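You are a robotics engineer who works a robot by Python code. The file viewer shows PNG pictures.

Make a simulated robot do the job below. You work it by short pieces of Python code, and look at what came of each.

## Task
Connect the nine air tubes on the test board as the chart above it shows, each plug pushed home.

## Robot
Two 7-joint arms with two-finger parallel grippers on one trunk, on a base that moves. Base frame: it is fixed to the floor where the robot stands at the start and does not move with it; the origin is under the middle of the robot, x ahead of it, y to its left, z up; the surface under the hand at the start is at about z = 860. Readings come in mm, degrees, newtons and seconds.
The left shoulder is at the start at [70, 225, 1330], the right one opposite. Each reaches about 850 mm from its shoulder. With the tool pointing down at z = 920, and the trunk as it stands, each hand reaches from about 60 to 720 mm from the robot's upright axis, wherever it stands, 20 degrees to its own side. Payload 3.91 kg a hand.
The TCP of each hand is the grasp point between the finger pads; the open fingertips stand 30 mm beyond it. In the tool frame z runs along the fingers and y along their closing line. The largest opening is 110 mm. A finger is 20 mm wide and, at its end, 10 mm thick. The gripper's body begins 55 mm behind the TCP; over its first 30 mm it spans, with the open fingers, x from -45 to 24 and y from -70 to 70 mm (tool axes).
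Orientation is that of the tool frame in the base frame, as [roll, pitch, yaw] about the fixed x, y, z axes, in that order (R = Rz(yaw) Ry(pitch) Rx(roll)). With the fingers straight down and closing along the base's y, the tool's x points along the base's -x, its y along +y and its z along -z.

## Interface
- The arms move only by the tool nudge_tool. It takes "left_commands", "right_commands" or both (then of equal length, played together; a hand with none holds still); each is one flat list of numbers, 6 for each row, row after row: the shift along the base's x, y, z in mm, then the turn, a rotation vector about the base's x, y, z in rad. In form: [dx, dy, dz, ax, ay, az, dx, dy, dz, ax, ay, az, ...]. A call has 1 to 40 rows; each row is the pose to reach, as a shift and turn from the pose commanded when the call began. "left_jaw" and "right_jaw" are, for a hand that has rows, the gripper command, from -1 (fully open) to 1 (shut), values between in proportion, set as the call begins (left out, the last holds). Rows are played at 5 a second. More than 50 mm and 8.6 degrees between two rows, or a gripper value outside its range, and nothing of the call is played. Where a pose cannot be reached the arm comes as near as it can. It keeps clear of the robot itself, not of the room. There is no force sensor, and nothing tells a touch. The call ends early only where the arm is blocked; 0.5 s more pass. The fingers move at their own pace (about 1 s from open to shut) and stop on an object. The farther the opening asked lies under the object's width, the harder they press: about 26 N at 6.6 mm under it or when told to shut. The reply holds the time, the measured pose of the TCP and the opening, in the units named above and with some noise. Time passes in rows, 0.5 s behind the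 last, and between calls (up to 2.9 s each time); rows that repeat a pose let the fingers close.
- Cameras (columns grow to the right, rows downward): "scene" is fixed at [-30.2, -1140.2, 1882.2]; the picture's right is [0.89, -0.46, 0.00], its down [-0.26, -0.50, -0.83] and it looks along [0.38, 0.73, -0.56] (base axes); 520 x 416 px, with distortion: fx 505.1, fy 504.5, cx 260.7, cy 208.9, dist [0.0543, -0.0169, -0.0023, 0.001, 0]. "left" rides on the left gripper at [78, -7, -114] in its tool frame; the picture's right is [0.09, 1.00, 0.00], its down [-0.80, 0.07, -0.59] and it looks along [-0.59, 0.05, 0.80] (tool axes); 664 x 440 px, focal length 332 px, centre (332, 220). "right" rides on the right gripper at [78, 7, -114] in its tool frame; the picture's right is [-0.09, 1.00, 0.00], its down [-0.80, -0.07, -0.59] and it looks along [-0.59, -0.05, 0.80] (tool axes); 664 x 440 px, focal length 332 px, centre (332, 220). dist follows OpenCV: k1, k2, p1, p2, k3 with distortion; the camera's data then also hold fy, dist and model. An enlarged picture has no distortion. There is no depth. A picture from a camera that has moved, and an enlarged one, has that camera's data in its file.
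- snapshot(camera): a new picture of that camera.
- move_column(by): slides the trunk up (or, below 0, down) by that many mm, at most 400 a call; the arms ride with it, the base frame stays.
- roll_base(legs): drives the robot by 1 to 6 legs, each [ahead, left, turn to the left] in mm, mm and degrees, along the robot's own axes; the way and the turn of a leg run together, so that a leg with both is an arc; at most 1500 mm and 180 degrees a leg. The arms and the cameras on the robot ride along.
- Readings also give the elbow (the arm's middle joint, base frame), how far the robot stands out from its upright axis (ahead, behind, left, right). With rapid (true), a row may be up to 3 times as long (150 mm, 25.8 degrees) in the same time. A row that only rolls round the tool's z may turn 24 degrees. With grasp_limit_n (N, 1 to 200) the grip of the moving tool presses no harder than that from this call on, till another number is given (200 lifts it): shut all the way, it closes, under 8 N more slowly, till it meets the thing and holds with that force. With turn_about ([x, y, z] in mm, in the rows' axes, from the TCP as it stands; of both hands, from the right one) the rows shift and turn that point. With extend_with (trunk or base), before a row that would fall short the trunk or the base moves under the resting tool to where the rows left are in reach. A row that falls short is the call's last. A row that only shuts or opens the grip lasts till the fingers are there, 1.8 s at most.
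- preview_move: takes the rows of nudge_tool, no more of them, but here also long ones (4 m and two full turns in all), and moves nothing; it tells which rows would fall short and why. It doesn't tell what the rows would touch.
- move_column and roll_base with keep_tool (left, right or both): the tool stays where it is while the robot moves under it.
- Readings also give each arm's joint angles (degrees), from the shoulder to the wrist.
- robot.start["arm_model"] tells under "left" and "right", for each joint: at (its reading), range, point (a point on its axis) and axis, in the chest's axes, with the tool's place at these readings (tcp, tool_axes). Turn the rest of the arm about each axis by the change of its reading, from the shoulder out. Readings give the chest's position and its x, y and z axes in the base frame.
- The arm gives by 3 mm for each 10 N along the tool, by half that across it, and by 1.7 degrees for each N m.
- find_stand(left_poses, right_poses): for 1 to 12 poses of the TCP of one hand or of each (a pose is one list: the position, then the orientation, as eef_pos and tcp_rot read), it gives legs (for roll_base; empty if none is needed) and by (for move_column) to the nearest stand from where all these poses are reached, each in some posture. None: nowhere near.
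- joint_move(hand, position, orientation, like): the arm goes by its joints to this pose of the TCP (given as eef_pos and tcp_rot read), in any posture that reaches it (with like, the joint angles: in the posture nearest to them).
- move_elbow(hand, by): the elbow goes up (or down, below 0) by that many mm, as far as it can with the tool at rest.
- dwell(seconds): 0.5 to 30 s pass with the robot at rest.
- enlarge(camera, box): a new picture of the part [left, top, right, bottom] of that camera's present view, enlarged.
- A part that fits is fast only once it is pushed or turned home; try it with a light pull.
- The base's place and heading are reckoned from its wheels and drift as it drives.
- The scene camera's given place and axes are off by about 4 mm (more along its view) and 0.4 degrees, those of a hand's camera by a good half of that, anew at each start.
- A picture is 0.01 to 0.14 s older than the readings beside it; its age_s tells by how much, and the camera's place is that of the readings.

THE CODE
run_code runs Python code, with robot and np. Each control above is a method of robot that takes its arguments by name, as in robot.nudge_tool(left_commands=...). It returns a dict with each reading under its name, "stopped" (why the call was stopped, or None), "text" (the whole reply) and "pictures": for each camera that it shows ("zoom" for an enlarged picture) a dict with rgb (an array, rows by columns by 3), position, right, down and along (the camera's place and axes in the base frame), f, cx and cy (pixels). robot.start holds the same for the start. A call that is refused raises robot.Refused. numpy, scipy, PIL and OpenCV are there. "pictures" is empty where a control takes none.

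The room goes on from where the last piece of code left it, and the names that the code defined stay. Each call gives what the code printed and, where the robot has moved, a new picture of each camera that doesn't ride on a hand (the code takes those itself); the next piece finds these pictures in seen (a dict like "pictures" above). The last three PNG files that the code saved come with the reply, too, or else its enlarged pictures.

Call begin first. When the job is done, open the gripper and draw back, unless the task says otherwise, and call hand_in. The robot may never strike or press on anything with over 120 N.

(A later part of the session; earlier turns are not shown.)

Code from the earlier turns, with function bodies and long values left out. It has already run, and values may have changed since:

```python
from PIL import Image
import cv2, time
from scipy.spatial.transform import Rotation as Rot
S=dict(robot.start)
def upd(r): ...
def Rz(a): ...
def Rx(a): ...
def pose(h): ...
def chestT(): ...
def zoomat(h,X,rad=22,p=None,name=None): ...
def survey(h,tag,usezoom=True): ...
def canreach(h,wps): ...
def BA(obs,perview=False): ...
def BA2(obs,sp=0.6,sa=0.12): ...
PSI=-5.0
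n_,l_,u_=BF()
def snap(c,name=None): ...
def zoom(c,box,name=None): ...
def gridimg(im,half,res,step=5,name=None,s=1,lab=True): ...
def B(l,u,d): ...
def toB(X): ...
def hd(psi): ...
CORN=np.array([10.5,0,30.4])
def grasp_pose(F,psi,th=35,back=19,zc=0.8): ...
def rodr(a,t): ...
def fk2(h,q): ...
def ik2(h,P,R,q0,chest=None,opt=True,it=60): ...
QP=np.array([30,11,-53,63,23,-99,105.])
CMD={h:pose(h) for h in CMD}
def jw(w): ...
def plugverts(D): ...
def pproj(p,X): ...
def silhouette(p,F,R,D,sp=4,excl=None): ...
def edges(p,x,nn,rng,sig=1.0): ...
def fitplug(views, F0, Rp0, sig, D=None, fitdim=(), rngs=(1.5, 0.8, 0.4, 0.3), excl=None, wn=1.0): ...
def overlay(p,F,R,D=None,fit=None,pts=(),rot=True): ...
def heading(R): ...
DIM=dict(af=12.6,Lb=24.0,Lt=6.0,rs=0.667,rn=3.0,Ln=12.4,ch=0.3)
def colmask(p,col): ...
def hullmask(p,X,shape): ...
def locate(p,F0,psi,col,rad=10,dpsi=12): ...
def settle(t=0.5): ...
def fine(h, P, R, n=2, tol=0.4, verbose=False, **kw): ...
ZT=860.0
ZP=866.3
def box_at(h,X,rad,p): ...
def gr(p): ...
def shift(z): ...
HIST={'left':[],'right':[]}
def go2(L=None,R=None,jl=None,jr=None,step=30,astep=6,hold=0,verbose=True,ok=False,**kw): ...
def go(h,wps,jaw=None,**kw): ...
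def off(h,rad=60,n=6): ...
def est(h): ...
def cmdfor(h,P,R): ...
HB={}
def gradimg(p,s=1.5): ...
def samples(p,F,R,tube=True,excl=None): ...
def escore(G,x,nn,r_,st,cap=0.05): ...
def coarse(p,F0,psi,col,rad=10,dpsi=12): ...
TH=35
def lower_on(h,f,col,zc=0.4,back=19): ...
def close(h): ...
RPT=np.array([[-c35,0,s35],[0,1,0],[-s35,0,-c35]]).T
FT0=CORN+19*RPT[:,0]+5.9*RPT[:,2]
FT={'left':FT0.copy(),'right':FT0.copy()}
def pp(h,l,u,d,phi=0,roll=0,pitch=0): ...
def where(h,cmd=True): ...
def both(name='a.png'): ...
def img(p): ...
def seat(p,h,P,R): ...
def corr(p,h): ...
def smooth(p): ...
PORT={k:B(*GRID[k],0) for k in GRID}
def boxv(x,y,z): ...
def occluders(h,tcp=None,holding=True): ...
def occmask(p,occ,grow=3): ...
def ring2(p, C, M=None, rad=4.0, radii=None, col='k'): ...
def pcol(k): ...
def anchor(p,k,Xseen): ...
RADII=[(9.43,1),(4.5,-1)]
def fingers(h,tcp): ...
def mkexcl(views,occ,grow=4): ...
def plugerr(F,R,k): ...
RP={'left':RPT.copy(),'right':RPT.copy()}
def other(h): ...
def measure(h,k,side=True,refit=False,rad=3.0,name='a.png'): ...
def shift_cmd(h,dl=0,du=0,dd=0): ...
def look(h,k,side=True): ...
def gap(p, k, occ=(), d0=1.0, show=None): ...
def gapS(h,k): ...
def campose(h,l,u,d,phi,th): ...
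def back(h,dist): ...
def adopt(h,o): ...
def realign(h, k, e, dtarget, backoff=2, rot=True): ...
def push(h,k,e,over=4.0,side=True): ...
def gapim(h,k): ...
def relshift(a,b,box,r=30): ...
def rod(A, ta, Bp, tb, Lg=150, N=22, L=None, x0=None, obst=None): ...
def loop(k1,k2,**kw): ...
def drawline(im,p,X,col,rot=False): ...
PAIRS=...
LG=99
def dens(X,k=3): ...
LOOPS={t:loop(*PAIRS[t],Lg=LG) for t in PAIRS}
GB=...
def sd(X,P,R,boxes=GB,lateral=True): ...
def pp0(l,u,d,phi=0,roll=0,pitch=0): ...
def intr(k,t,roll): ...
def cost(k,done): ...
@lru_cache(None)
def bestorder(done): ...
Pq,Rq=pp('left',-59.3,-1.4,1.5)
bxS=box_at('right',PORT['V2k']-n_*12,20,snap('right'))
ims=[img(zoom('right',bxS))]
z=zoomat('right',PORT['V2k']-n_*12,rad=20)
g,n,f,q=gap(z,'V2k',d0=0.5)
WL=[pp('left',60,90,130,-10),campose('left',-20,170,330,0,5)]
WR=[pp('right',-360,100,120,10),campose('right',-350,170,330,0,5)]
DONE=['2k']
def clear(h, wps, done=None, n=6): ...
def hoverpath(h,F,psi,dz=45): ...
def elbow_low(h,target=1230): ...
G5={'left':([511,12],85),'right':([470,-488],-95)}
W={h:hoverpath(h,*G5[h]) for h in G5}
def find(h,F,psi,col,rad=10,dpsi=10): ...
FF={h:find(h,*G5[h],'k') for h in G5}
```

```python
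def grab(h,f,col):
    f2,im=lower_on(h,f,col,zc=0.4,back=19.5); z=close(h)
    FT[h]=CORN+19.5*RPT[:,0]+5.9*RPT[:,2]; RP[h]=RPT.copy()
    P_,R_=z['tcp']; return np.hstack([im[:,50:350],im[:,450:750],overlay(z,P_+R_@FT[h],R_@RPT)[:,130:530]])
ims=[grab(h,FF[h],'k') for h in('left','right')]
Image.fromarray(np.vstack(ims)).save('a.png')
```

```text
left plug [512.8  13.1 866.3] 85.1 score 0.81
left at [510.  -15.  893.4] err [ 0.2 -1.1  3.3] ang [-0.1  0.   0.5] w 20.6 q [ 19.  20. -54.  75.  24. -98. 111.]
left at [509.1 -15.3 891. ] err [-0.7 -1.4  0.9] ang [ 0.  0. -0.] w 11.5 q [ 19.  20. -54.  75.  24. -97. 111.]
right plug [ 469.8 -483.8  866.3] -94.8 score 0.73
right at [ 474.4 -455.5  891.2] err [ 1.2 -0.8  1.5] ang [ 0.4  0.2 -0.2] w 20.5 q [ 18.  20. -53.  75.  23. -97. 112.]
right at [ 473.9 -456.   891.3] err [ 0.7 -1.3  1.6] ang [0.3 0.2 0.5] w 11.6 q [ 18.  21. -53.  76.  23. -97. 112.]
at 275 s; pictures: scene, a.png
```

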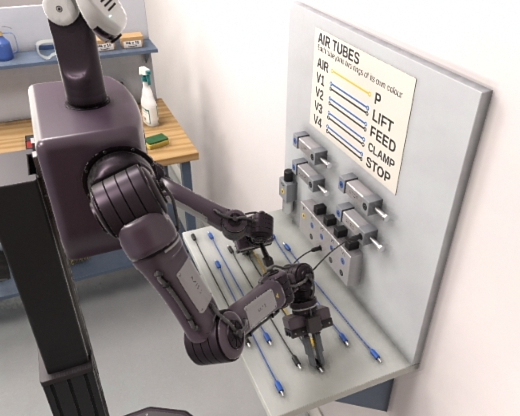

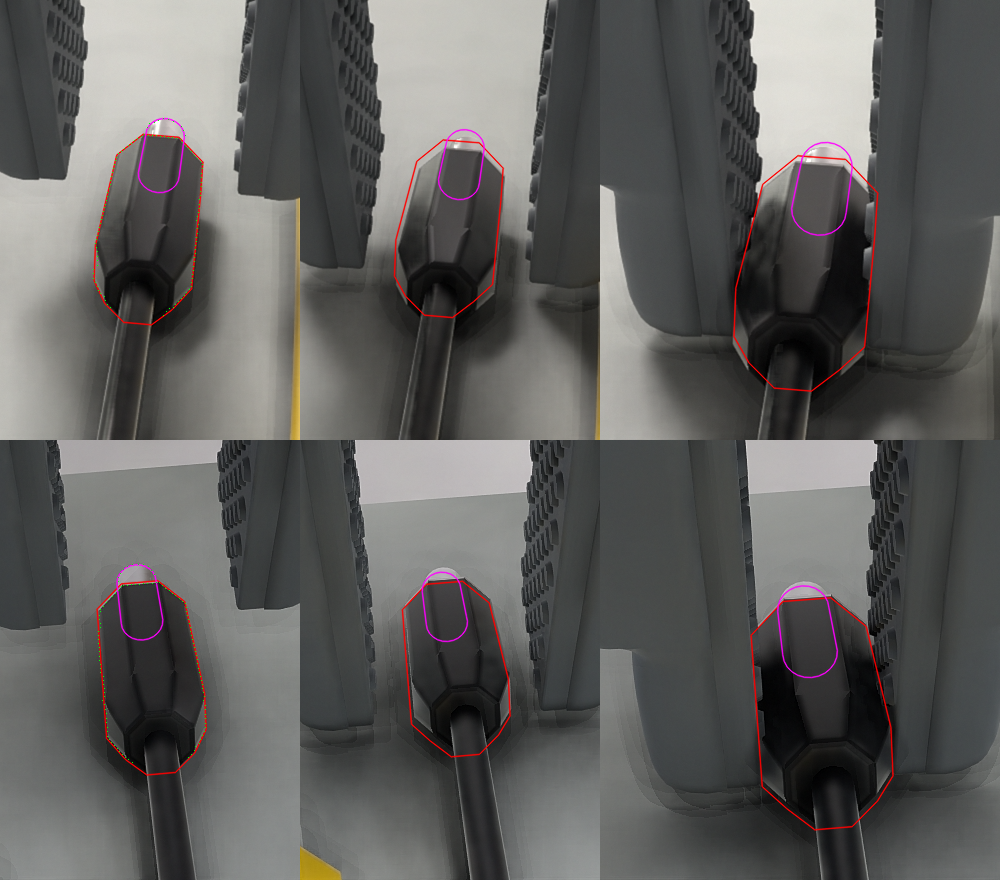

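```python
def tubeat(a,b,x0=None):
    e=[]
    for h,(P,R) in(('left',a),('right',b)):
        Rp=R@RP[h]; e+=[P+R@FT[h]-30*Rp[:,0],-Rp[:,0]]
    return rod(*e,Lg=LG,N=14),np.linalg.norm(e[0]-e[2])
def check2(WL,WR):
    X=np.vstack([dens(LOOPS[t]) for t in DONE]); o=[]
    for a,b in zip(WL,WR):
        T,ch=tubeat(a,b); D=np.linalg.norm(dens(T)[:,None]-X[None],axis=2)
        Va=np.vstack([a[0]+boxv(*q)@a[1].T for q in GB]); Vb=np.vstack([b[0]+boxv(*q)@b[1].T for q in GB])
        o.append((int(ch),int(T[:,2].min()-ZT),int(D.min()),int(min(sd(Va,*b).min(),sd(Vb,*a).min()))))
    print('chord,height,loop,hands',o); clear('left',WL); clear('right',WR)
    return go2(WL,WR,preview=True,step=45,astep=8)
def liftpath(dmin=205):
    a,b=where('left'),where('right'); c=(a[0]+b[0])/2; da,db=max(a[2],dmin),max(b[2],dmin)
    WL=[pp('left',a[0]-1,a[1]+10,a[2],a[3]),pp('left',a[0]-3,-45,(a[2]+da)/2,84),pp('left',c+232,10,da-15,60)]
    WR=[pp('right',b[0]+1,b[1]+10,b[2],b[3]),pp('right',b[0]+3,-45,(b[2]+db)/2,-84),pp('right',c-232,10,db-15,-60)]
    return WL,WR
WL,WR=liftpath()
WL+=[pp('left',90,75,160,25),pp('left',150,95,135,-20),pp('left',165,90,85,-38)]
WR+=[pp('right',-295,65,185,-25),pp('right',-140,45,175,0),pp('right',-120,15,70,0)]
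check2(WL,WR)
```

```text
chord,height,loop,hands [(437, 1, 77, 97), (433, 3, 80, 90), (412, 35, 95, 84), (360, 82, 97, 146), (307, 76, 87, 194), (312, 61, 32, 200)]
left clear (loop,plug,plane,table): [(41, 107, 120, 1), (48, 113, 122, 13), (87, 140, 139, 42), (148, 180, 153, 98), (187, 200, 131, 156), (235, 236, 69, 167)]
right clear (loop,plug,plane,table): [(-4, 100, 118, 1), (2, 105, 121, 13), (35, 137, 138, 42), (62, 142, 157, 97), (37, 157, 177, 122), (31, 59, 73, 92)]
at 275 s; pictures: scene
```

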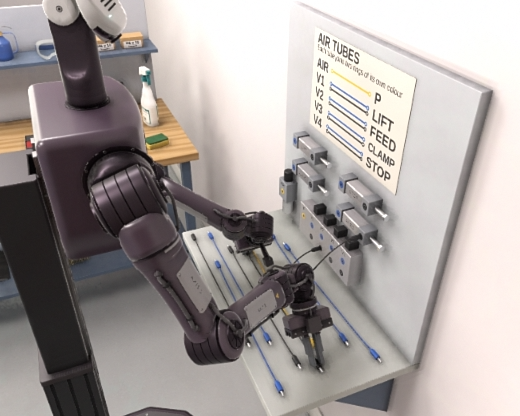

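```python
def liftpath(dmin=205):
    a,b=where('left'),where('right'); c=(a[0]+b[0])/2; da,db=max(a[2],dmin),max(b[2],dmin)
    WL=[pp('left',a[0]-2,a[1]+10,a[2],a[3]),pp('left',a[0]-3.5,-32,a[2],85),pp('left',c+232,20,da-15,60)]
    WR=[pp('right',b[0]+2,b[1]+10,b[2],b[3]),pp('right',b[0]+3.5,-32,b[2],-85),pp('right',c-232,20,db-15,-60)]
    return WL,WR
W0=liftpath(); WL=W0[0]+WL[3:]; WR=W0[1]+WR[3:]
if check2(WL,WR):
    go2(WL[:3],WR[:3],step=12,astep=4)
    zoom('scene',[190,150,420,400],'c.png')
    go2(WL[3:],WR[3:],step=20,astep=5)
    go('right',[pp('right',-120,-1,42),pp('right',-120,-1,25)],step=5,hold=1)
    settle(); both('b.png')
    o=measure('right','V3k',refit=True)
```

```text
chord,height,loop,hands [(435, 1, 82, 95), (432, 13, 62, 89), (412, 45, 91, 84), (360, 82, 97, 146), (307, 76, 87, 194), (312, 61, 32, 200)]
left clear (loop,plug,plane,table): [(41, 107, 120, 1), (47, 111, 120, 15), (82, 132, 126, 54), (153, 183, 153, 107), (187, 200, 131, 156), (235, 236, 69, 167)]
right clear (loop,plug,plane,table): [(-4, 100, 118, 1), (-1, 102, 118, 15), (26, 122, 125, 54), (63, 141, 157, 105), (37, 157, 177, 122), (31, 59, 73, 92)]
left at [480.9 -26.2 988.6] err [ 0.7 -1.1  0.5] ang [0.1 0.1 0.2] w 11.5 q [  18.   38.  -62.  108.   18. -100.  101.]
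right at [ 443.9 -439.8  990. ] err [-0.1 -1.3  1.9] ang [0.1 0.3 0.1] w 11.6 q [  16.   39.  -60.  109.   16. -100.  101.]
left at [ 587.8   78.9 1058.9] err [ 1.2 -0.6  0.8] ang [ 0.1 -0.1  0.4] w 11.5 q [  7.  33.  12.  94. -80. -34.  40.]
right at [ 569.5 -222.7  984.6] err [ 0.3 -0.2  1.5] ang [0.1 0.2 0.1] w 11.6 q [ 32.  16. -66.  87. -12. -70.  78.]
right at [ 615.1 -226.3  967.8] err [1.1 0.2 0.7] ang [0.2 0.2 0.1] w 11.6 q [ 35.  12. -64.  76. -12. -64.  75.]
V3k own [ 0.4 -0.3 24.7  0.1 -0.2] n=70 shift [ 0.  -0.7] | fit [ 0.25  0.68 23.72 -0.19  1.5 ] x [ 0.98 -0.11  0.6   0.22 -1.69 -0.24] cost 0.58
at 287 s; pictures: scene, c.png, b.png, a.png
```

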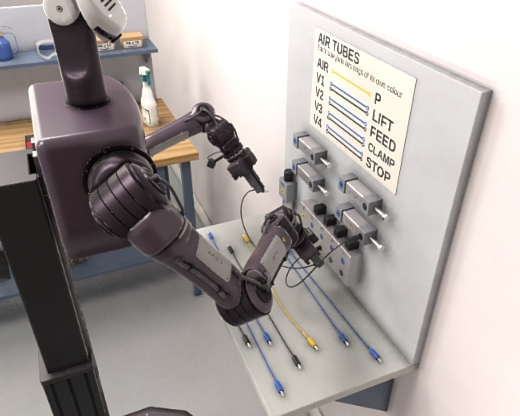

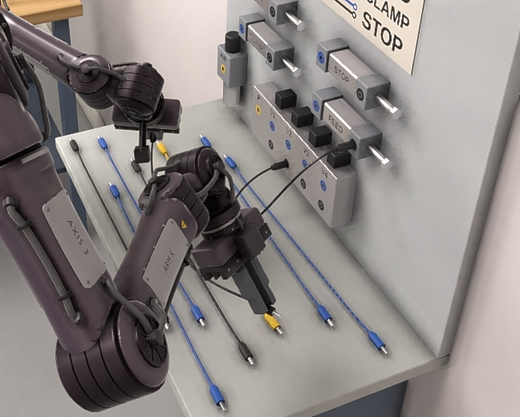

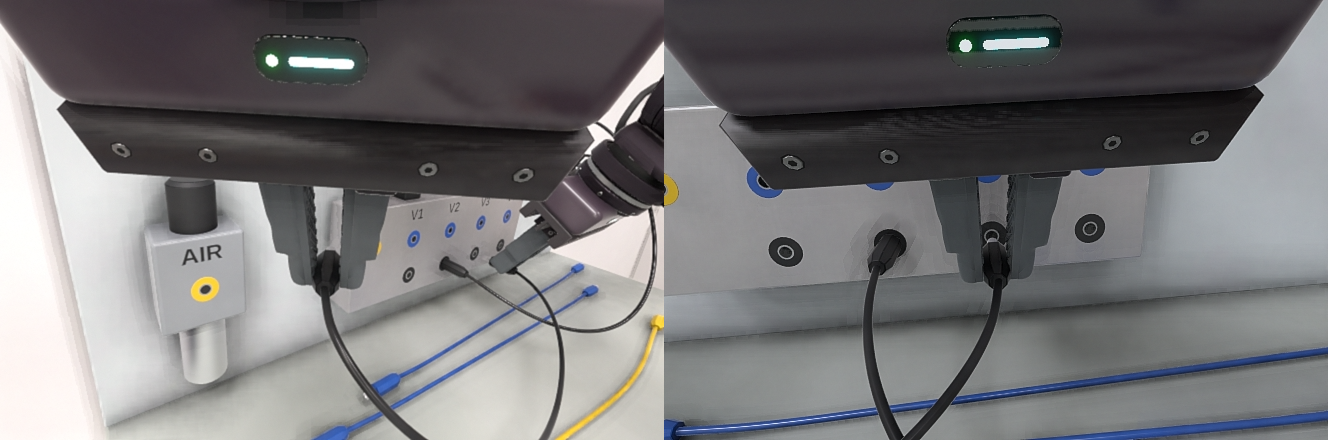

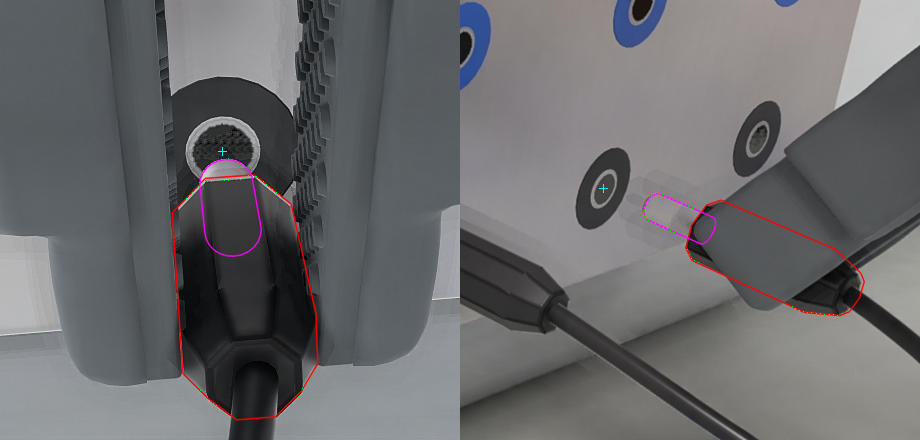

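```python
def aim(h,k,o,tol=0.55,tries=3):
    for i in range(tries):
        adopt(h,o); realign(h,k,o['fit'],17); o=measure(h,k,refit=True,name=None)
        if np.hypot(*o['fit'][:2])<tol and o['n']>=18: adopt(h,o); return o
    Image.fromarray(o['im']).save('a.png'); raise Exception('not centred')
def seatplug(h,k,o,over=8):
    e=o['fit']; P,R=CMD[h]; P=P-e[0]*l_*0.7-e[1]*u_*0.7; Pz=P+(e[2]-0.1)*n_; dn=-(R@RP[h])[:,2]*0.12
    oh=other(h); bxs=box_at(oh,PORT[k]-n_*12,20,snap(oh)); ims=[]; lag=[]
    def rec(): ims.append(img(zoom(oh,bxs))[110:330,150:510]); lag.append(round(float((Pz-pose(h)[0])@n_),1))
    go(h,[(P+2*n_,R),(Pz-7*n_,R)],step=1.5,hold=1,verbose=False); rec()
    if lag[-1]>10.3:
        go(h,(P,R),step=2,verbose=False); Image.fromarray(ims[0]).save('a.png'); raise Exception('nipple did not enter %s'%lag)
    go(h,(Pz+(over-2)*(n_+dn),R),step=1.5,hold=3,verbose=False); rec()
    go(h,(Pz+over*(n_+dn),R),step=1,hold=3,verbose=False); rec()
    go(h,(Pz-3*n_,R),step=2,hold=2,verbose=False); rec()
    go(h,(Pz-0.3*n_,R),step=2,hold=1,verbose=False)
    print(k,'short of home by reading (7 before, push, push, pull):',lag)
    return np.vstack([np.hstack(ims[:2]),np.hstack(ims[2:])])
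o=aim('right','V3k',o)
im=seatplug('right','V3k',o)
Image.fromarray(np.hstack([o['im'],im])).save('a.png')
```

```text
V3k own [-0.1  1.  17.6  0.   0.1] n=46 shift [0.4 0. ] | fit [-0.14  1.03 17.4   0.06  0.31] x [ 0.15 -0.   -0.03  0.06 -0.2   0.04] cost 0.40
V3k own [-0.1 -0.4 17.1  0.1  0. ] n=50 shift [ 0.4 -0.2] | fit [-0.17 -0.38 17.08  0.05 -0.09] x [ 0.04 -0.01  0.01  0.18  0.11 -0.  ] cost 0.50
V3k short of home by reading (7 before, push, push, pull): [8.4, -1.7, -1.7, -1.3]
at 300 s; pictures: scene, a.png
```

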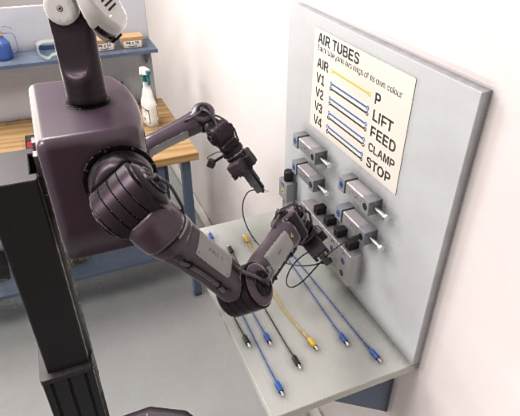

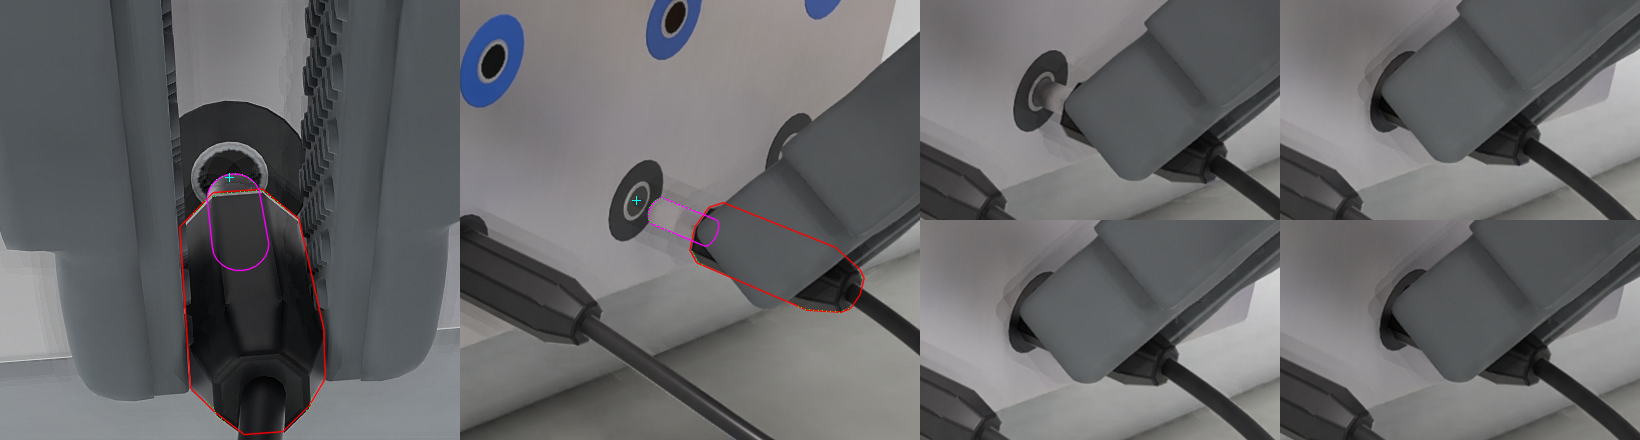

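```python
def release(h,k,dist=80,w=24):
    go(h,CMD[h],jaw=jw(w),hold=5,verbose=False)
    go(h,[back(h,25),back(h,dist)],step=12,verbose=False); settle()
    z=zoomat(other(h),PORT[k]-n_*12,rad=20); g,n,f,q=gap(z,k,d0=0.3); print(k,'GAP',round(g,2),'ring n',n,f['x'])
    return np.hstack([img(q)[120:330,160:500],overlay(q,f['F'],f['R'],fit=f)[120:330,160:500]])
im=release('right','V3k'); Image.fromarray(cv2.resize(im,None,fx=1.5,fy=1.5)).save('c.png')
WL=[pp('left',150,130,100,-20),pp('left',90,160,80,-10),pp('left',25,171,45,0)]
WR=[pp0(-125,170,80,0),campose('right',-230,260,230,20,40),campose('right',-305,255,205,40,45)]
clear('left',WL);clear('right',WR)
if go2(WL,WR,preview=True):
    go2(WL,WR,step=20,astep=5)
    go('left',pp('left',25,171,25),step=4,hold=1); settle(); both('b.png')
    o=measure('left','CLAMPk',refit=True)
```

```text
V3k GAP 0.77 ring n 43 [ -0.5  -0.2  -0.1 -11.4   0.6  -2.1]
left clear (loop,plug,plane,table): [(237, 237, 74, 174), (211, 212, 79, 212), (179, 175, 48, 239)]
right clear (loop,plug,plane,table): [(68, 76, 53, 160), (53, 65, 68, 252), (41, 51, 60, 278)]
left at [ 607.7  -82.8 1139.6] err [ 1.  -2.5  0.5] ang [-0.2  0.1 -0.2] w 11.5 q [ 46.  39. -46. 107. -82. -55. 128.]
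right at [ 564.5 -325.  1174.6] err [ 1.1 -1.4  1.2] ang [0.1 0.2 0. ] w 23.3 q [ 80.  57. -91. 118. -39. -21.  98.]
left at [ 627.9  -83.6 1139.3] err [ 1.3 -1.6  0.2] ang [-0.2  0.1 -0.2] w 11.5 q [ 52.  41. -53. 103. -76. -51. 127.]
CLAMPk own [-1.  -0.4 23.2 -0.2 -0.1] n=57 shift [0.5 0. ] | fit [-0.93 -0.36 24.65 -0.01 -0.31] x [-1.42  0.03  0.07 -0.07  0.2   0.18] cost 0.58
at 312 s; pictures: scene, c.png, b.png, a.png
```

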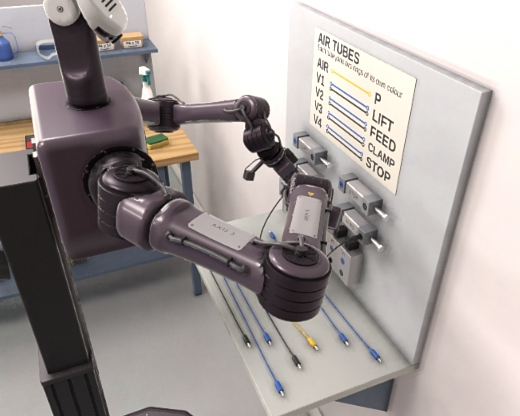

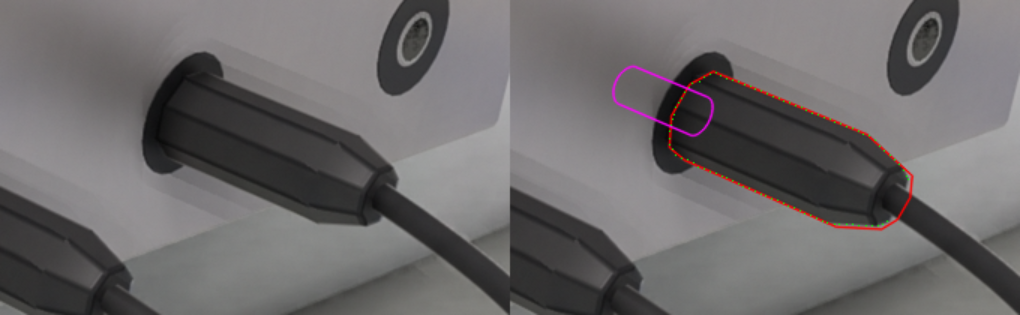

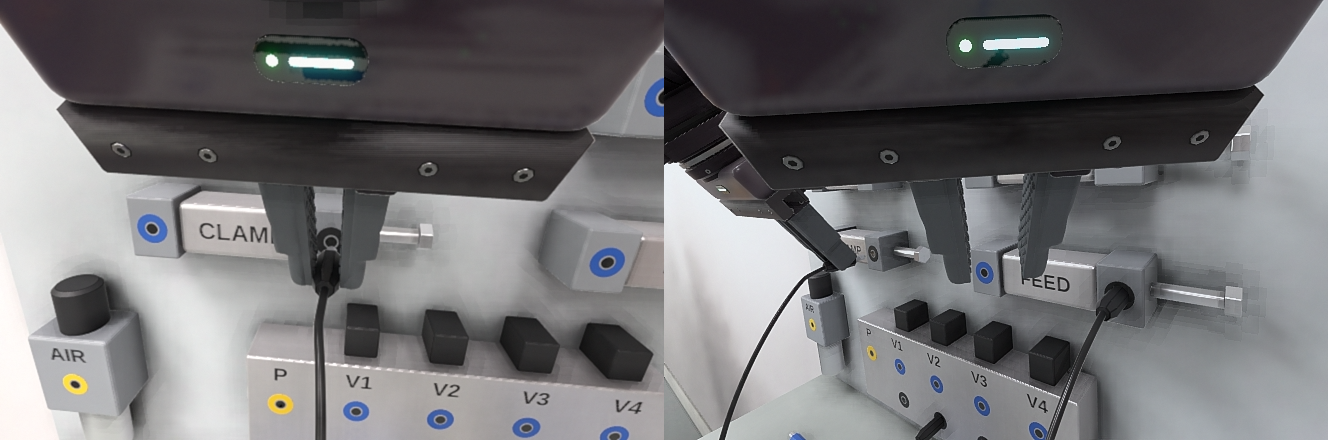

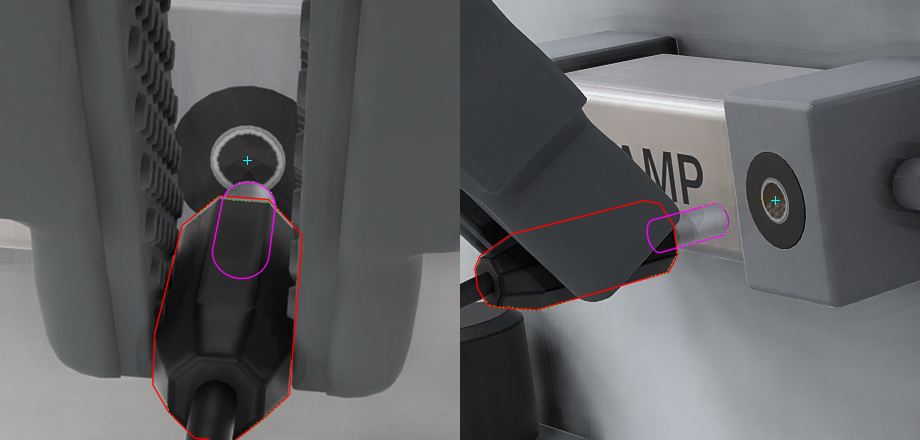

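```python
def repress(h,k,backby=2.5,over=7.5):
    oh=other(h); bxs=box_at(oh,PORT[k]-n_*12,20,snap(oh))
    P,R=CMD[h]
    go(h,(P,R),jaw=jw(20),hold=4,verbose=False)
    P=P-backby*n_; go(h,[(P-4*n_,R),(P,R)],step=2,hold=1,verbose=False)
    a=zoom(oh,bxs)
    go(h,(P,R),jaw=1,hold=6,verbose=False); dn=-(R@RP[h])[:,2]*0.12
    go(h,(P+over*(n_+dn),R),step=1.5,hold=4,verbose=False); l1=float((P-pose(h)[0])@n_)
    go(h,(P-2.5*n_,R),step=2,hold=2,verbose=False); l2=float((P-pose(h)[0])@n_)
    go(h,(P,R),step=2,hold=1,verbose=False); b=zoom(oh,bxs)
    print('repress lag',round(l1,1),round(l2,1))
    return np.vstack([img(a)[110:330,150:510],img(b)[110:330,150:510]])
o=aim('left','CLAMPk',o)
im=seatplug('left','CLAMPk',o)
im2=repress('left','CLAMPk')
Image.fromarray(np.hstack([o['im'][:,460:],im,im2])).save('a.png')
im=release('left','CLAMPk'); Image.fromarray(cv2.resize(im,None,fx=1.5,fy=1.5)).save('c.png')
DONE.append('3k')
```

```text
CLAMPk own [ 0.5  0.5 17.5  0.2  0.1] n=40 shift [ 0.8 -0. ] | fit [ 0.47  0.58 17.52 -0.02  0.35] x [ 0.01  0.    0.05  0.27 -0.29 -0.2 ] cost 0.43
CLAMPk own [-0.3 -0.3 17.5  0.1 -0. ] n=44 shift [ 0.5 -0.6] | fit [-0.31 -0.22 17.81  0.13 -0.18] x [-0.27 -0.03  0.14  0.1   0.14  0.02] cost 0.42
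CLAMPk short of home by reading (7 before, push, push, pull): [9.3, -1.3, -1.4, -1.0]
repress lag -1.3 -0.9
CLAMPk GAP 0.1 ring n 26 [ 0.2  0.2 -0.  -3.6 -0.7  0.4]
at 338 s; pictures: scene, a.png, c.png
```

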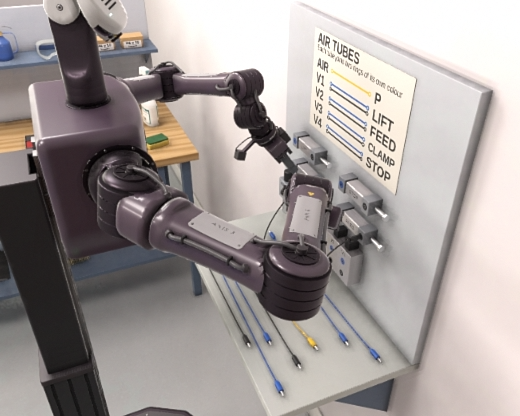

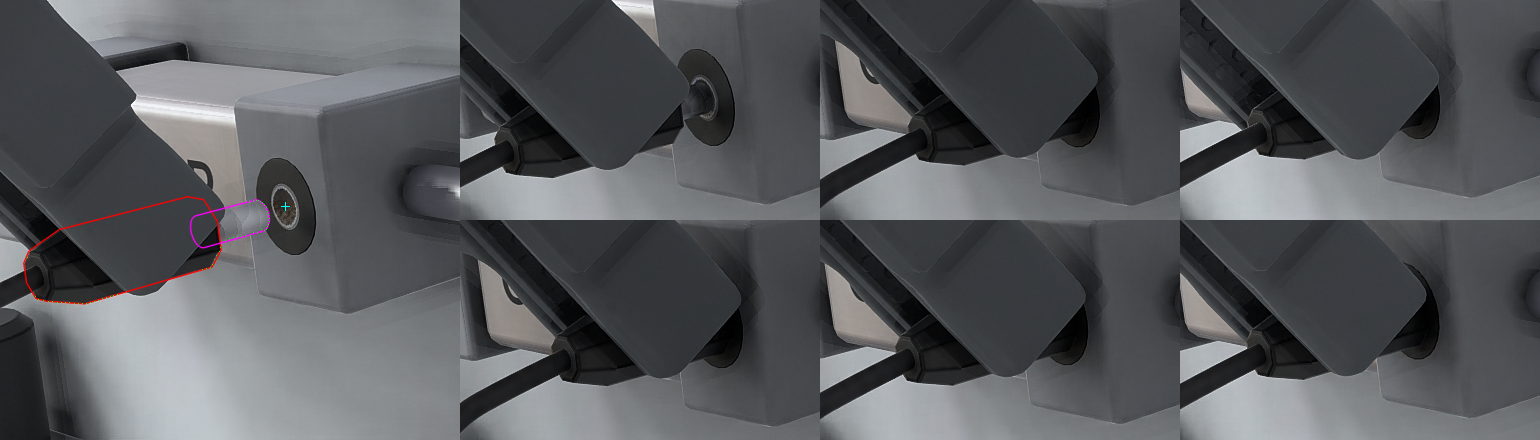

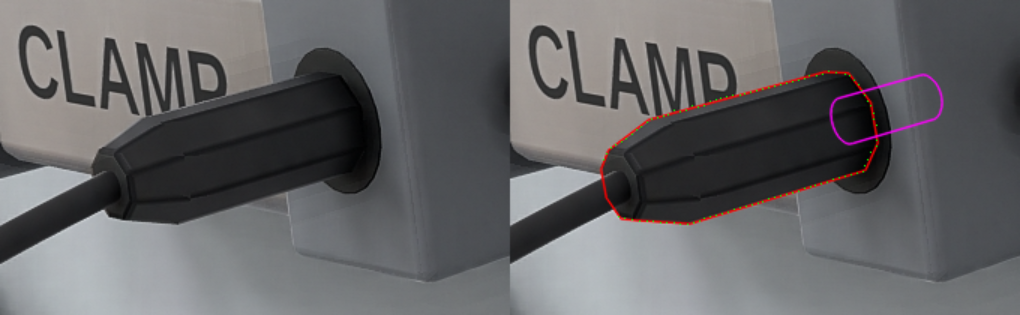

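```python
def gap2(k,views,occ=()):
    qs=[]; Vv=plugverts(DIM)[:24]*[1,1.12,1.12]; ns=[]
    for p in views:
        r=ring2(p,PORT[k],occmask(p,list(occ)+[PORT[k]-0.3*n_+Vv@Rz(PSI).T],2),rad=3,radii=RADII[:1],col=pcol(k))
        ns.append(r and r['n']); qs.append(anchor(p,k,r['X']) if r else p)
    Gs=[gradimg(q,1.0) for q in qs]; best=None
    for d in np.arange(-0.5,4.1,0.5):
        for ro in(-18,-9,0,9,18):
            F=PORT[k]-d*n_; R=Rz(PSI)@Rx(ro); sc=0
            for q,G in zip(qs,Gs):
                sl,_=silhouette(q,F,R,DIM,sp=5); sl=sl[(sl[:,5]==0)&(sl[:,6]>.4)]; uv=pproj(q,F+plugverts(DIM)@R.T)
                a,b=sl[:,0].astype(int),sl[:,1].astype(int); s=sl[:,2:3]; sc+=escore(G,uv[a]*(1-s)+uv[b]*s,sl[:,3:5],0,1,cap=0.12)[0]
            if best is None or sc>best[0]: best=(sc,F,R,d,ro)
    f=fitplug(qs,best[1],best[2],[1,.15,.15,5,.7,.7],rngs=(.5,.3,.25),wn=0)
    g=toB(f['F'])[2]
    with np.printoptions(precision=2): print(k,'GAP',round(g,2),'coarse',best[3],best[4],round(best[0]/len(qs),2),'rings',ns,f['x'])
    o=[]
    for q in qs:
        c=pproj(q,PORT[k]-14*n_); H,Wd=q['rgb'].shape[:2]; x=int(np.clip(Wd-c[0]-150,0,Wd-300)); y=int(np.clip(H-c[1]-90,0,H-180))
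        o+=[img(q)[y:y+180,x:x+300],overlay(q,f['F'],f['R'],fit=f)[y:y+180,x:x+300]]
    return g,np.hstack(o)
def gaps(ks,hands=('left','right'),name='c.png'):
    ims=[gap2(k,[zoomat(h,PORT[k]-n_*12,rad=20) for h in hands])[1] for k in ks]
    Image.fromarray(cv2.resize(np.vstack(ims),None,fx=1.25,fy=1.25,interpolation=cv2.INTER_CUBIC)).save(name)
WL=[pp0(130,200,90,-20),campose('left',200,110,190,-40,38)]
WR=[campose('right',-430,280,230,35,40),campose('right',-470,130,220,38,35)]
clear('left',WL);clear('right',WR)
if go2(WL,WR,preview=True): go2(WL,WR,step=25,astep=5)
settle(); both('b.png'); gaps(['V2k','V3k'])
```

```text
left clear (loop,plug,plane,table): [(60, 65, 56, 277), (47, 97, 45, 119)]
right clear (loop,plug,plane,table): [(42, 52, 64, 287), (98, 114, 74, 134)]
left at [ 607.8   14.1 1010.3] err [ 1.5 -1.   1.2] ang [-0.1 -0.   0.2] w 23.4 q [ 52.  65. -80.  95. -29.  -5.  68.]
right at [ 532.  -494.  1025.5] err [0.8 0.3 0.7] ang [ 0.   0.  -0.1] w 23.3 q [  69.   70. -101.  104.  -26.   -8.   76.]
V2k GAP -0.12 coarse 0.0 18 0.55 rings [46, 44] [ 0.12 -0.19 -0.05 -1.53 -0.92 -0.44]
V3k GAP -0.1 coarse 0.0 -18 0.65 rings [45, 45] [ 0.1   0.04 -0.01  4.27 -0.7   0.28]
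at 342 s; pictures: scene, b.png, c.png
```

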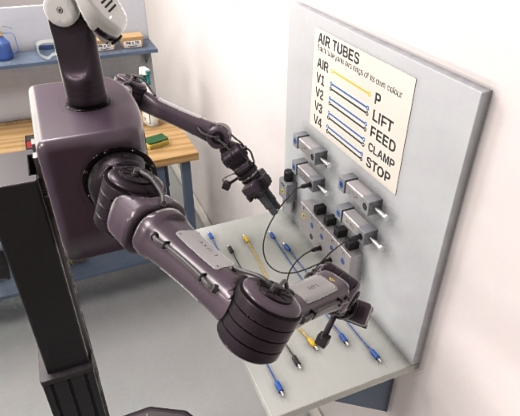

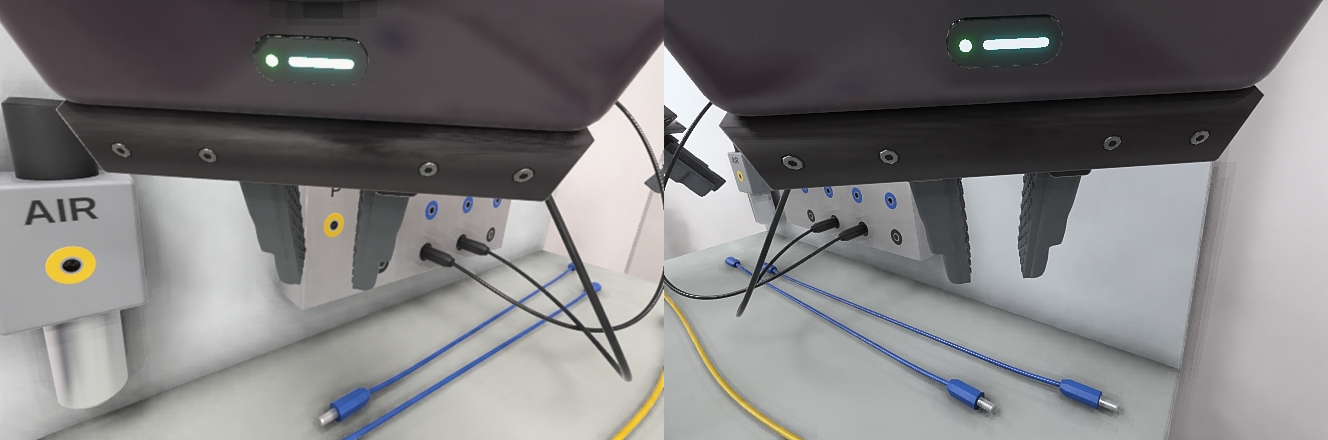

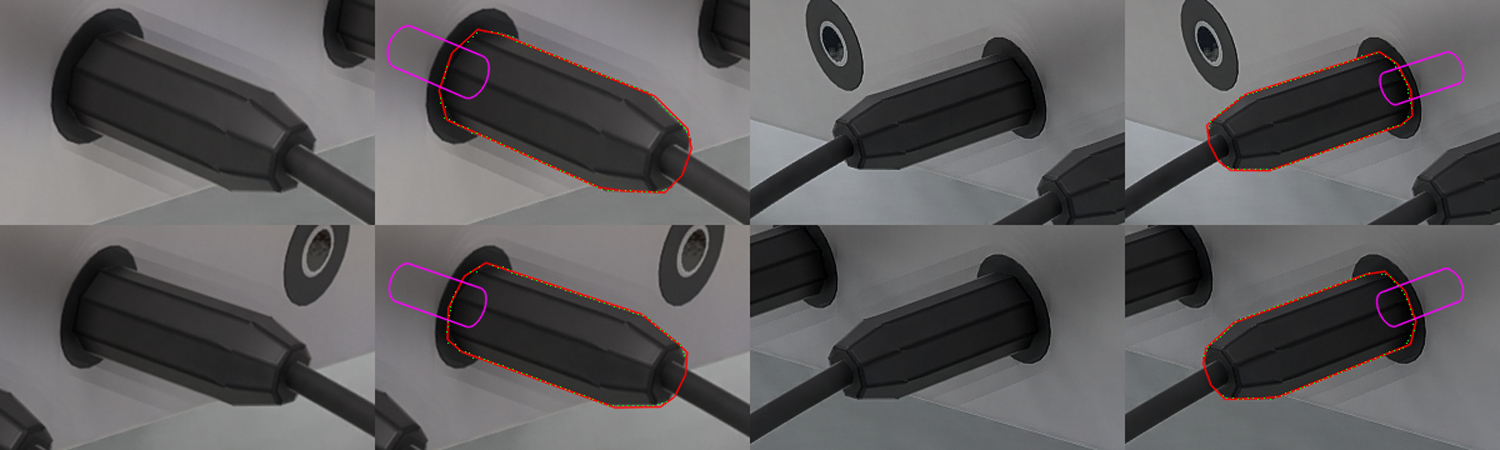

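```python
s0=robot.start['pictures']['scene']
def undist(u,v):
    K=np.array([[505.1,0,260.7],[0,504.5,208.9],[0,0,1]]); x=cv2.undistortPoints(np.array([[[u,v]]],float),K,np.array([0.0543,-0.0169,-0.0023,0.001,0]))[0,0]
    d=s0['along']+x[0]*s0['right']+x[1]*s0['down']; return s0['position']+d*(ZP-s0['position'][2])/d[2]
def z2s(u,v): return 170+(u-260+260)*240/520*1.0+0,210+v*240/520
for nm,a,b in [('T9',(58,57),(169,272)),('T8',(110,115),(237,367)),('T7',(95,53),(213,268)),('T6',(136,82),(273,317)),('T5',(169,86),(318,323))]:
    k=200/417; A_=undist(290+(a[0]-260)*k,310+(a[1]-208.5)*k); B_=undist(290+(b[0]-260)*k,310+(b[1]-208.5)*k); print(nm,toB(A_),toB(B_))
TUB={'T9':((215,315),(-285,315)),'T8':((84,279),(-416,287)),'T7':((232,253),(-268,253)),'T6':((137,217),(-363,217))}
c,A=chestT(); print(c)
for t,(a,b) in TUB.items():
    o=[]
    for h,(l,d),phi in(('left',a,90),('right',b,-90)):
        for dz in(0,17):
            q=QP
            for u in(-77,-32):
                r=ik2(h,*pp0(l,u,d,phi),q,(c+[0,0,dz],A)); q=r[0]; o.append(r[1])
    print(t,o)
```

```text
T9 [220.7 -76.7 310.9] [-253.6  -76.7  307.8]
T8 [ 56.  -76.7 280.1] [-410.6  -76.7  286.9]
T7 [208.1 -76.7 253.8] [-268.7  -76.7  255.1]
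T6 [113.9 -76.7 218.6] [-364.2  -76.7  219.1]
T5 [ 85.4 -76.7 175.4] [-392.1  -76.7  174.1]
[  50.1 -194.  1425. ]
T9 [22.2, 16.5, 24.4, 18.6, 6.6, 0.1, 9.1, 2.6]
T8 [11.4, 5.2, 13.9, 7.6, 15.8, 9.9, 18.2, 12.1]
T7 [23.7, 17.7, 26.2, 19.9, 8.6, 1.9, 11.3, 4.4]
T6 [16.8, 10.5, 19.4, 12.9, 14.2, 7.8, 16.9, 10.2]
at 342 s; pictures: none, as the robot has not moved
```

```python
def hoverpath(h,F,psi,dz=45):
    P,R=grasp_pose(F,psi); b=toB(np.array([F[0],F[1],ZP])); sg=1 if h=='left' else -1
    l0=max(b[0],120) if h=='left' else min(b[0],-360)
    return [pp0(l0,40,min(max(b[2],190),230),sg*10),pp0((l0+b[0])/2,-5,max(b[2],190)-10,sg*50),(P+[0,0,dz],R)]
def hover(G,col,pre=None,dz=45,w=22):
    W={h:hoverpath(h,*G[h],dz=dz if np.isscalar(dz) else dz[h]) for h in G}
    for h in W: clear(h,(pre[h] if pre else [])+W[h])
    a,b=[(pre[h] if pre else [])+W[h][:1] for h in('left','right')]
    assert go2(a,b,preview=True,step=45,astep=8)
    go2(a,b,jl=jw(w),jr=jw(w),hold=1,verbose=False)
    for h in W: elbow_low(h)
    assert go2(W['left'][1:],W['right'][1:],preview=True)
    go2(W['left'][1:],W['right'][1:],step=25,astep=6,hold=1)
    settle(); both('b.png')
    FF={h:find(h,*G[h],col,rad=14) for h in G}
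    Image.fromarray(np.hstack([FF[h]['im'] for h in FF])).save('a.png'); return FF
def Gof(a,b,pa=90,pb=-90): return {'left':(B(a[0],-76.7,a[1])[:2],PSI+pa),'right':(B(b[0],-76.7,b[1])[:2],PSI+pb)}
FF=hover(Gof((245,311),(-254,309)),'k',dz={'left':45,'right':30})
```

```text
left clear (loop,plug,plane,table): [(68, 129, 78, 117), (196, 270, 237, 72), (136, 239, 255, 46)]
right clear (loop,plug,plane,table): [(111, 158, 104, 117), (134, 223, 237, 72), (100, 227, 253, 31)]
left [  63.   94. -116.  125.   -2.  -37.   97.] [152.2, 324.3, 1420.6]
right [-23.  49. -33. 129.  23. -63.  45.] [17.1, -638.5, 1233.7]
left at [385.8 131.8 938.4] err [-0.9 -0.1  1.7] ang [ 0.1 -0.1  0.2] w 22.2 q [-18.  35. -13. 109. -42. -96. 154.]
right at [ 348.8 -311.   923.6] err [-1.2 -1.1  1.9] ang [-0.1  0.3  0.3] w 22.5 q [  20.   18.  -80.   91.   32. -116.  129.]
left plug [392.1 161.9 866.3] 85.2 score 0.78 board [247.5 -76.7 308.2]
right plug [ 348.8 -336.4  866.3] -94.9 score 0.76 board [-252.6  -76.7  307.9]
at 354 s; pictures: scene, b.png, a.png
```

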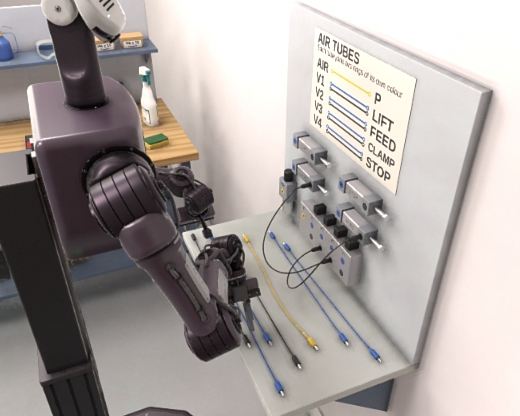

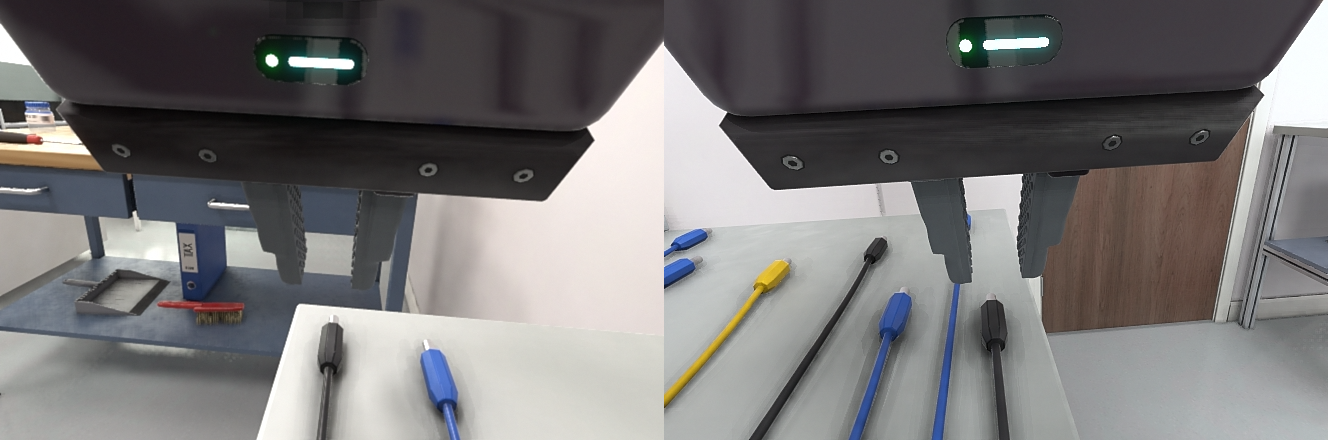

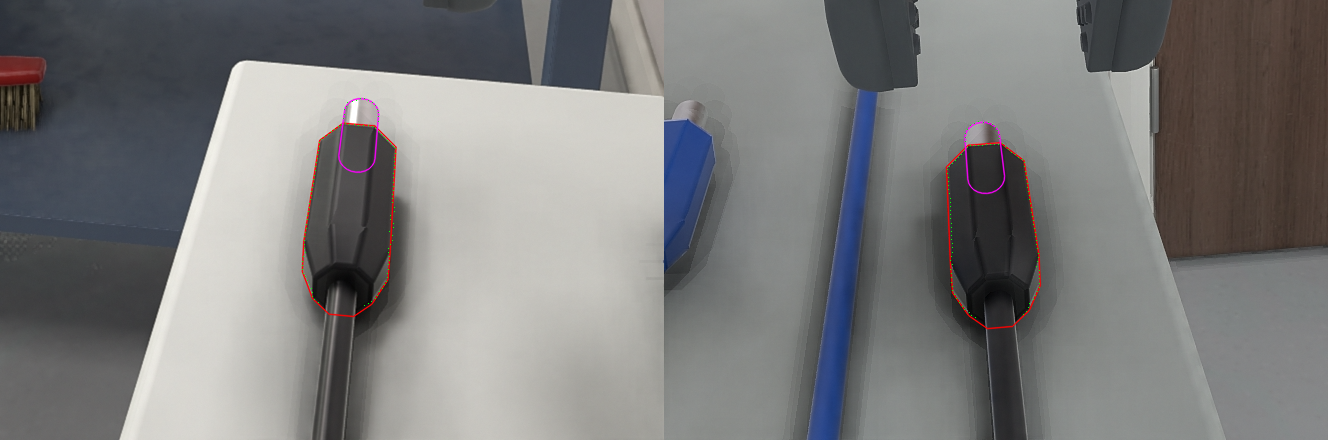

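```python
BACK=20.5
def lower_on(h,f,col,zc=0.4,back=BACK,lat=0,hs=(28,22,15)):
    P,R=grasp_pose(f['F'],f['psi'],TH,back,zc)
    for dz in hs: go(h,cmdfor(h,P+[0,0,dz],R),verbose=False,step=6)
    settle()
    z=zoomat(h,f['F']-12*f['R'][:,0],rad=25)
    f=locate(z,f['F'],f['psi'],col,rad=5,dpsi=2); print(h,'plug',f['F'],round(f['psi'],1),'score',round(f['score'],2))
    im1=overlay(z,f['F'],f['R'],f['D'],f)
    assert f['score']>0.5
    P,R=grasp_pose(f['F'],f['psi'],TH,back,zc); P=P-lat*n_
    go(h,[cmdfor(h,P+[0,0,12],R),cmdfor(h,P,R)],step=3,hold=1)
    z=zoomat(h,f['F']-12*f['R'][:,0],rad=25)
    return f,np.hstack([im1[:,130:530],overlay(z,f['F'],f['R'])[:,130:530]])
def grab(h,f,col,**kw):
    f2,im=lower_on(h,f,col,**kw); z=close(h)
    FT[h]=CORN+BACK*RPT[:,0]+5.9*RPT[:,2]; RP[h]=RPT.copy()
    assert 10.5<S[h+'_grip_width']<12.8
    P_,R_=z['tcp']; return np.hstack([im[:,50:350],im[:,400:800],overlay(z,P_+R_@FT[h],R_@RPT)[:,130:530]])
go('right',CMD['right'],jaw=jw(18),hold=4)
ims=[grab('left',FF['left'],'k'),grab('right',FF['right'],'k',lat=0.8,hs=(25,20,15))]
Image.fromarray(np.vstack(ims)).save('a.png')
a,b=where('left'),where('right'); print(a,b)
WL=[pp('left',a[0]-2,a[1]+10,a[2],a[3]),pp('left',a[0]-4,-38,a[2],84),pp('left',215,10,275,62),pp('left',70,60,235,30),pp('left',-60,70,215,10),pp('left',-170,45,185,0,-12),pp('left',-180,15,70,0,-15)]
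WR=[pp('right',b[0]+2,b[1]+10,b[2],b[3]),pp('right',b[0]+3,-38,b[2],-80),pp('right',-245,5,270,-55),pp('right',-325,60,230,-25),pp('right',-405,85,190,0),pp('right',-465,95,140,25),pp('right',-465,85,85,38)]
check2(WL,WR)
```

```text
right at [ 348.2 -310.4  924. ] err [-1.8 -0.5  2.3] ang [-0.1  0.3  0.4] w 18.1 q [  20.   18.  -80.   90.   32. -116.  129.]
left plug [391.6 161.4 866.3] 85.3 score 0.81
left at [390.4 132.4 890.9] err [1.  0.7 0.7] ang [0.3 0.1 0.4] w 22.2 q [-12.  41. -27. 100. -25. -90. 150.]
left at [390.  132.9 891. ] err [0.6 1.2 0.8] ang [ 0.1 -0.   0.2] w 11.5 q [-12.  41. -27. 100. -25. -90. 150.]
right plug [ 349.4 -337.1  866.3] -94.7 score 0.77
right at [ 351.  -307.8  891.4] err [-1.3 -0.8  1.3] ang [-0.1 -0.   0.2] w 18.1 q [  19.   15.  -79.   83.   32. -110.  128.]
right at [ 350.6 -308.2  891.8] err [-1.7 -1.2  1.7] ang [-0.1  0.1  0.2] w 11.7 q [  19.   15.  -79.   84.   32. -110.  128.]
[246.4 -77.9 308.3  90. ] [-252.4  -77.9  306.9  -89.9]
chord,height,loop,hands [(434, 1, 170, 92), (432, 8, 168, 88), (408, 30, 142, 85), (367, 74, 115, 140), (341, 93, 120, 214), (315, 81, 75, 224), (311, 59, 14, 233)]
left clear (loop,plug,plane,table): [(129, 241, 252, 1), (134, 243, 253, 14), (148, 248, 237, 47), (83, 197, 228, 96), (74, 199, 215, 139), (51, 166, 189, 118), (9, 57, 74, 87)]
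right clear (loop,plug,plane,table): [(97, 221, 251, 1), (99, 225, 252, 15), (107, 223, 238, 47), (105, 198, 225, 92), (121, 196, 194, 142), (168, 211, 135, 164), (200, 215, 69, 162)]
at 369 s; pictures: scene, a.png
```

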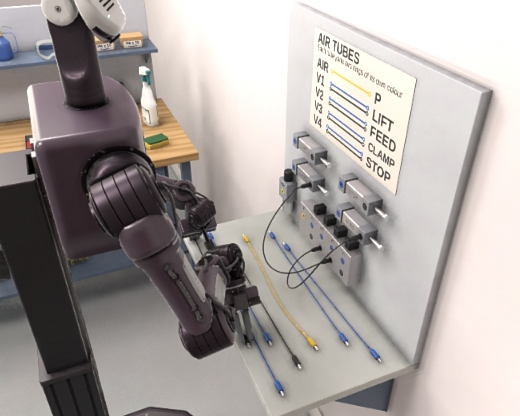

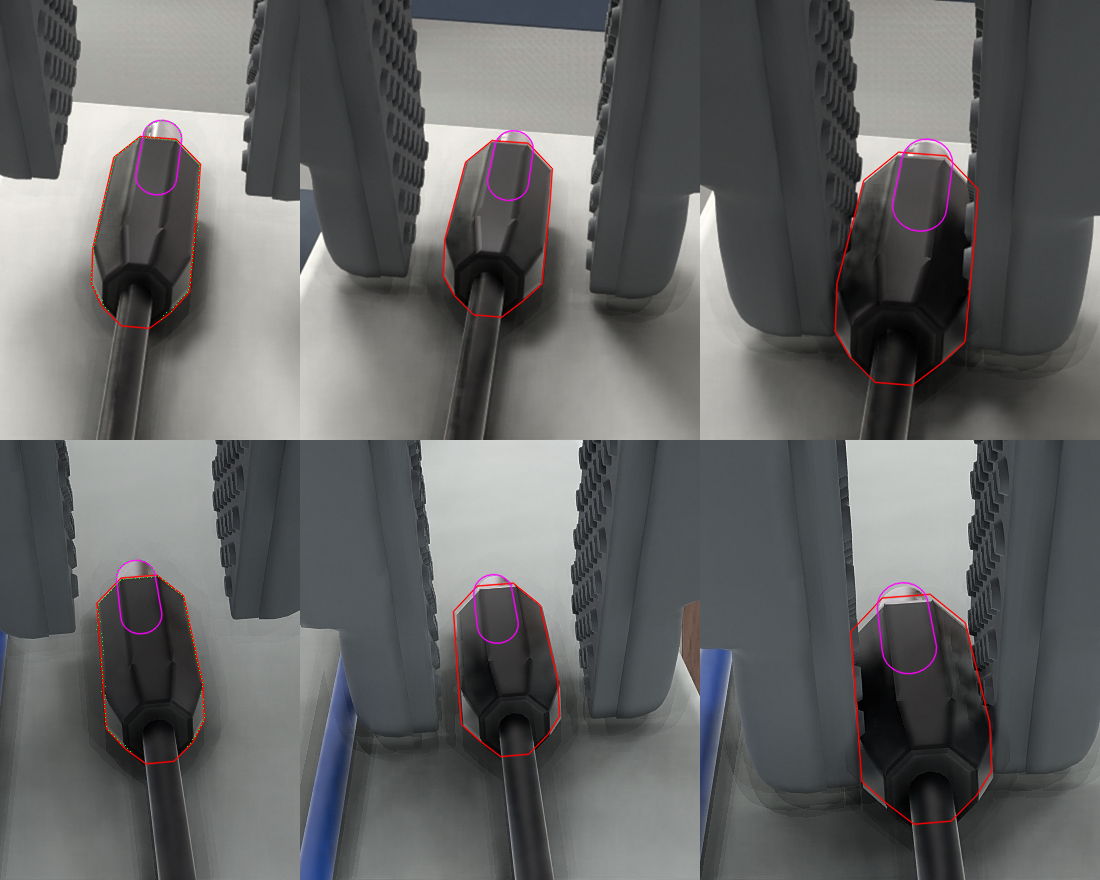

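```python
go2(WL[:3],WR[:3],step=12,astep=4,verbose=False)
go2(WL[3:6],WR[3:6],step=22,astep=5)
go2(WL[6:],WR[6:],step=15,astep=5)
go('left',[pp('left',-179.3,-1,42,0,-15),pp('left',-179.3,-1,25,0,-15)],step=5,hold=1)
settle(); both('b.png')
o=measure('left','V4k',refit=True)
```

```text
left at [ 449.1 -256.6 1012.9] err [-0.6  0.5  0.4] ang [-0.   0.   0.1] w 11.5 q [ 48.  28. -90. 110. -34. -68. 132.]
right at [ 470.9 -571.8 1064.7] err [0.9 0.8 1.6] ang [0.1 0.1 0. ] w 11.7 q [-14.  43.  17. 112. -67. -28.  56.]
left at [ 564.4 -276.5  982.5] err [ 0.9 -0.7  0.3] ang [-0.1 -0.1  0.3] w 11.5 q [ 55.  22. -92.  88. -27. -50. 126.]
right at [ 528.  -582.7 1054.7] err [0.2 0.7 1.6] ang [-0.   0.2  0.1] w 11.7 q [  4.  46.   4.  93. -71. -20.  43.]
left at [ 608.2 -279.6  966.7] err [-0.2 -0.6  0.5] ang [-0.1 -0.1  0.3] w 11.5 q [ 55.  17. -91.  76. -25. -43. 122.]
V4k own [ 0.2 -0.5 24.3  0.3  0.1] n=49 shift [ 0.1 -0.8] | fit [ 0.43 -0.65 24.97  0.42 -0.35] x [-0.63  0.18 -0.04  0.04  0.39  0.27] cost 0.45
at 382 s; pictures: scene, b.png, a.png
```

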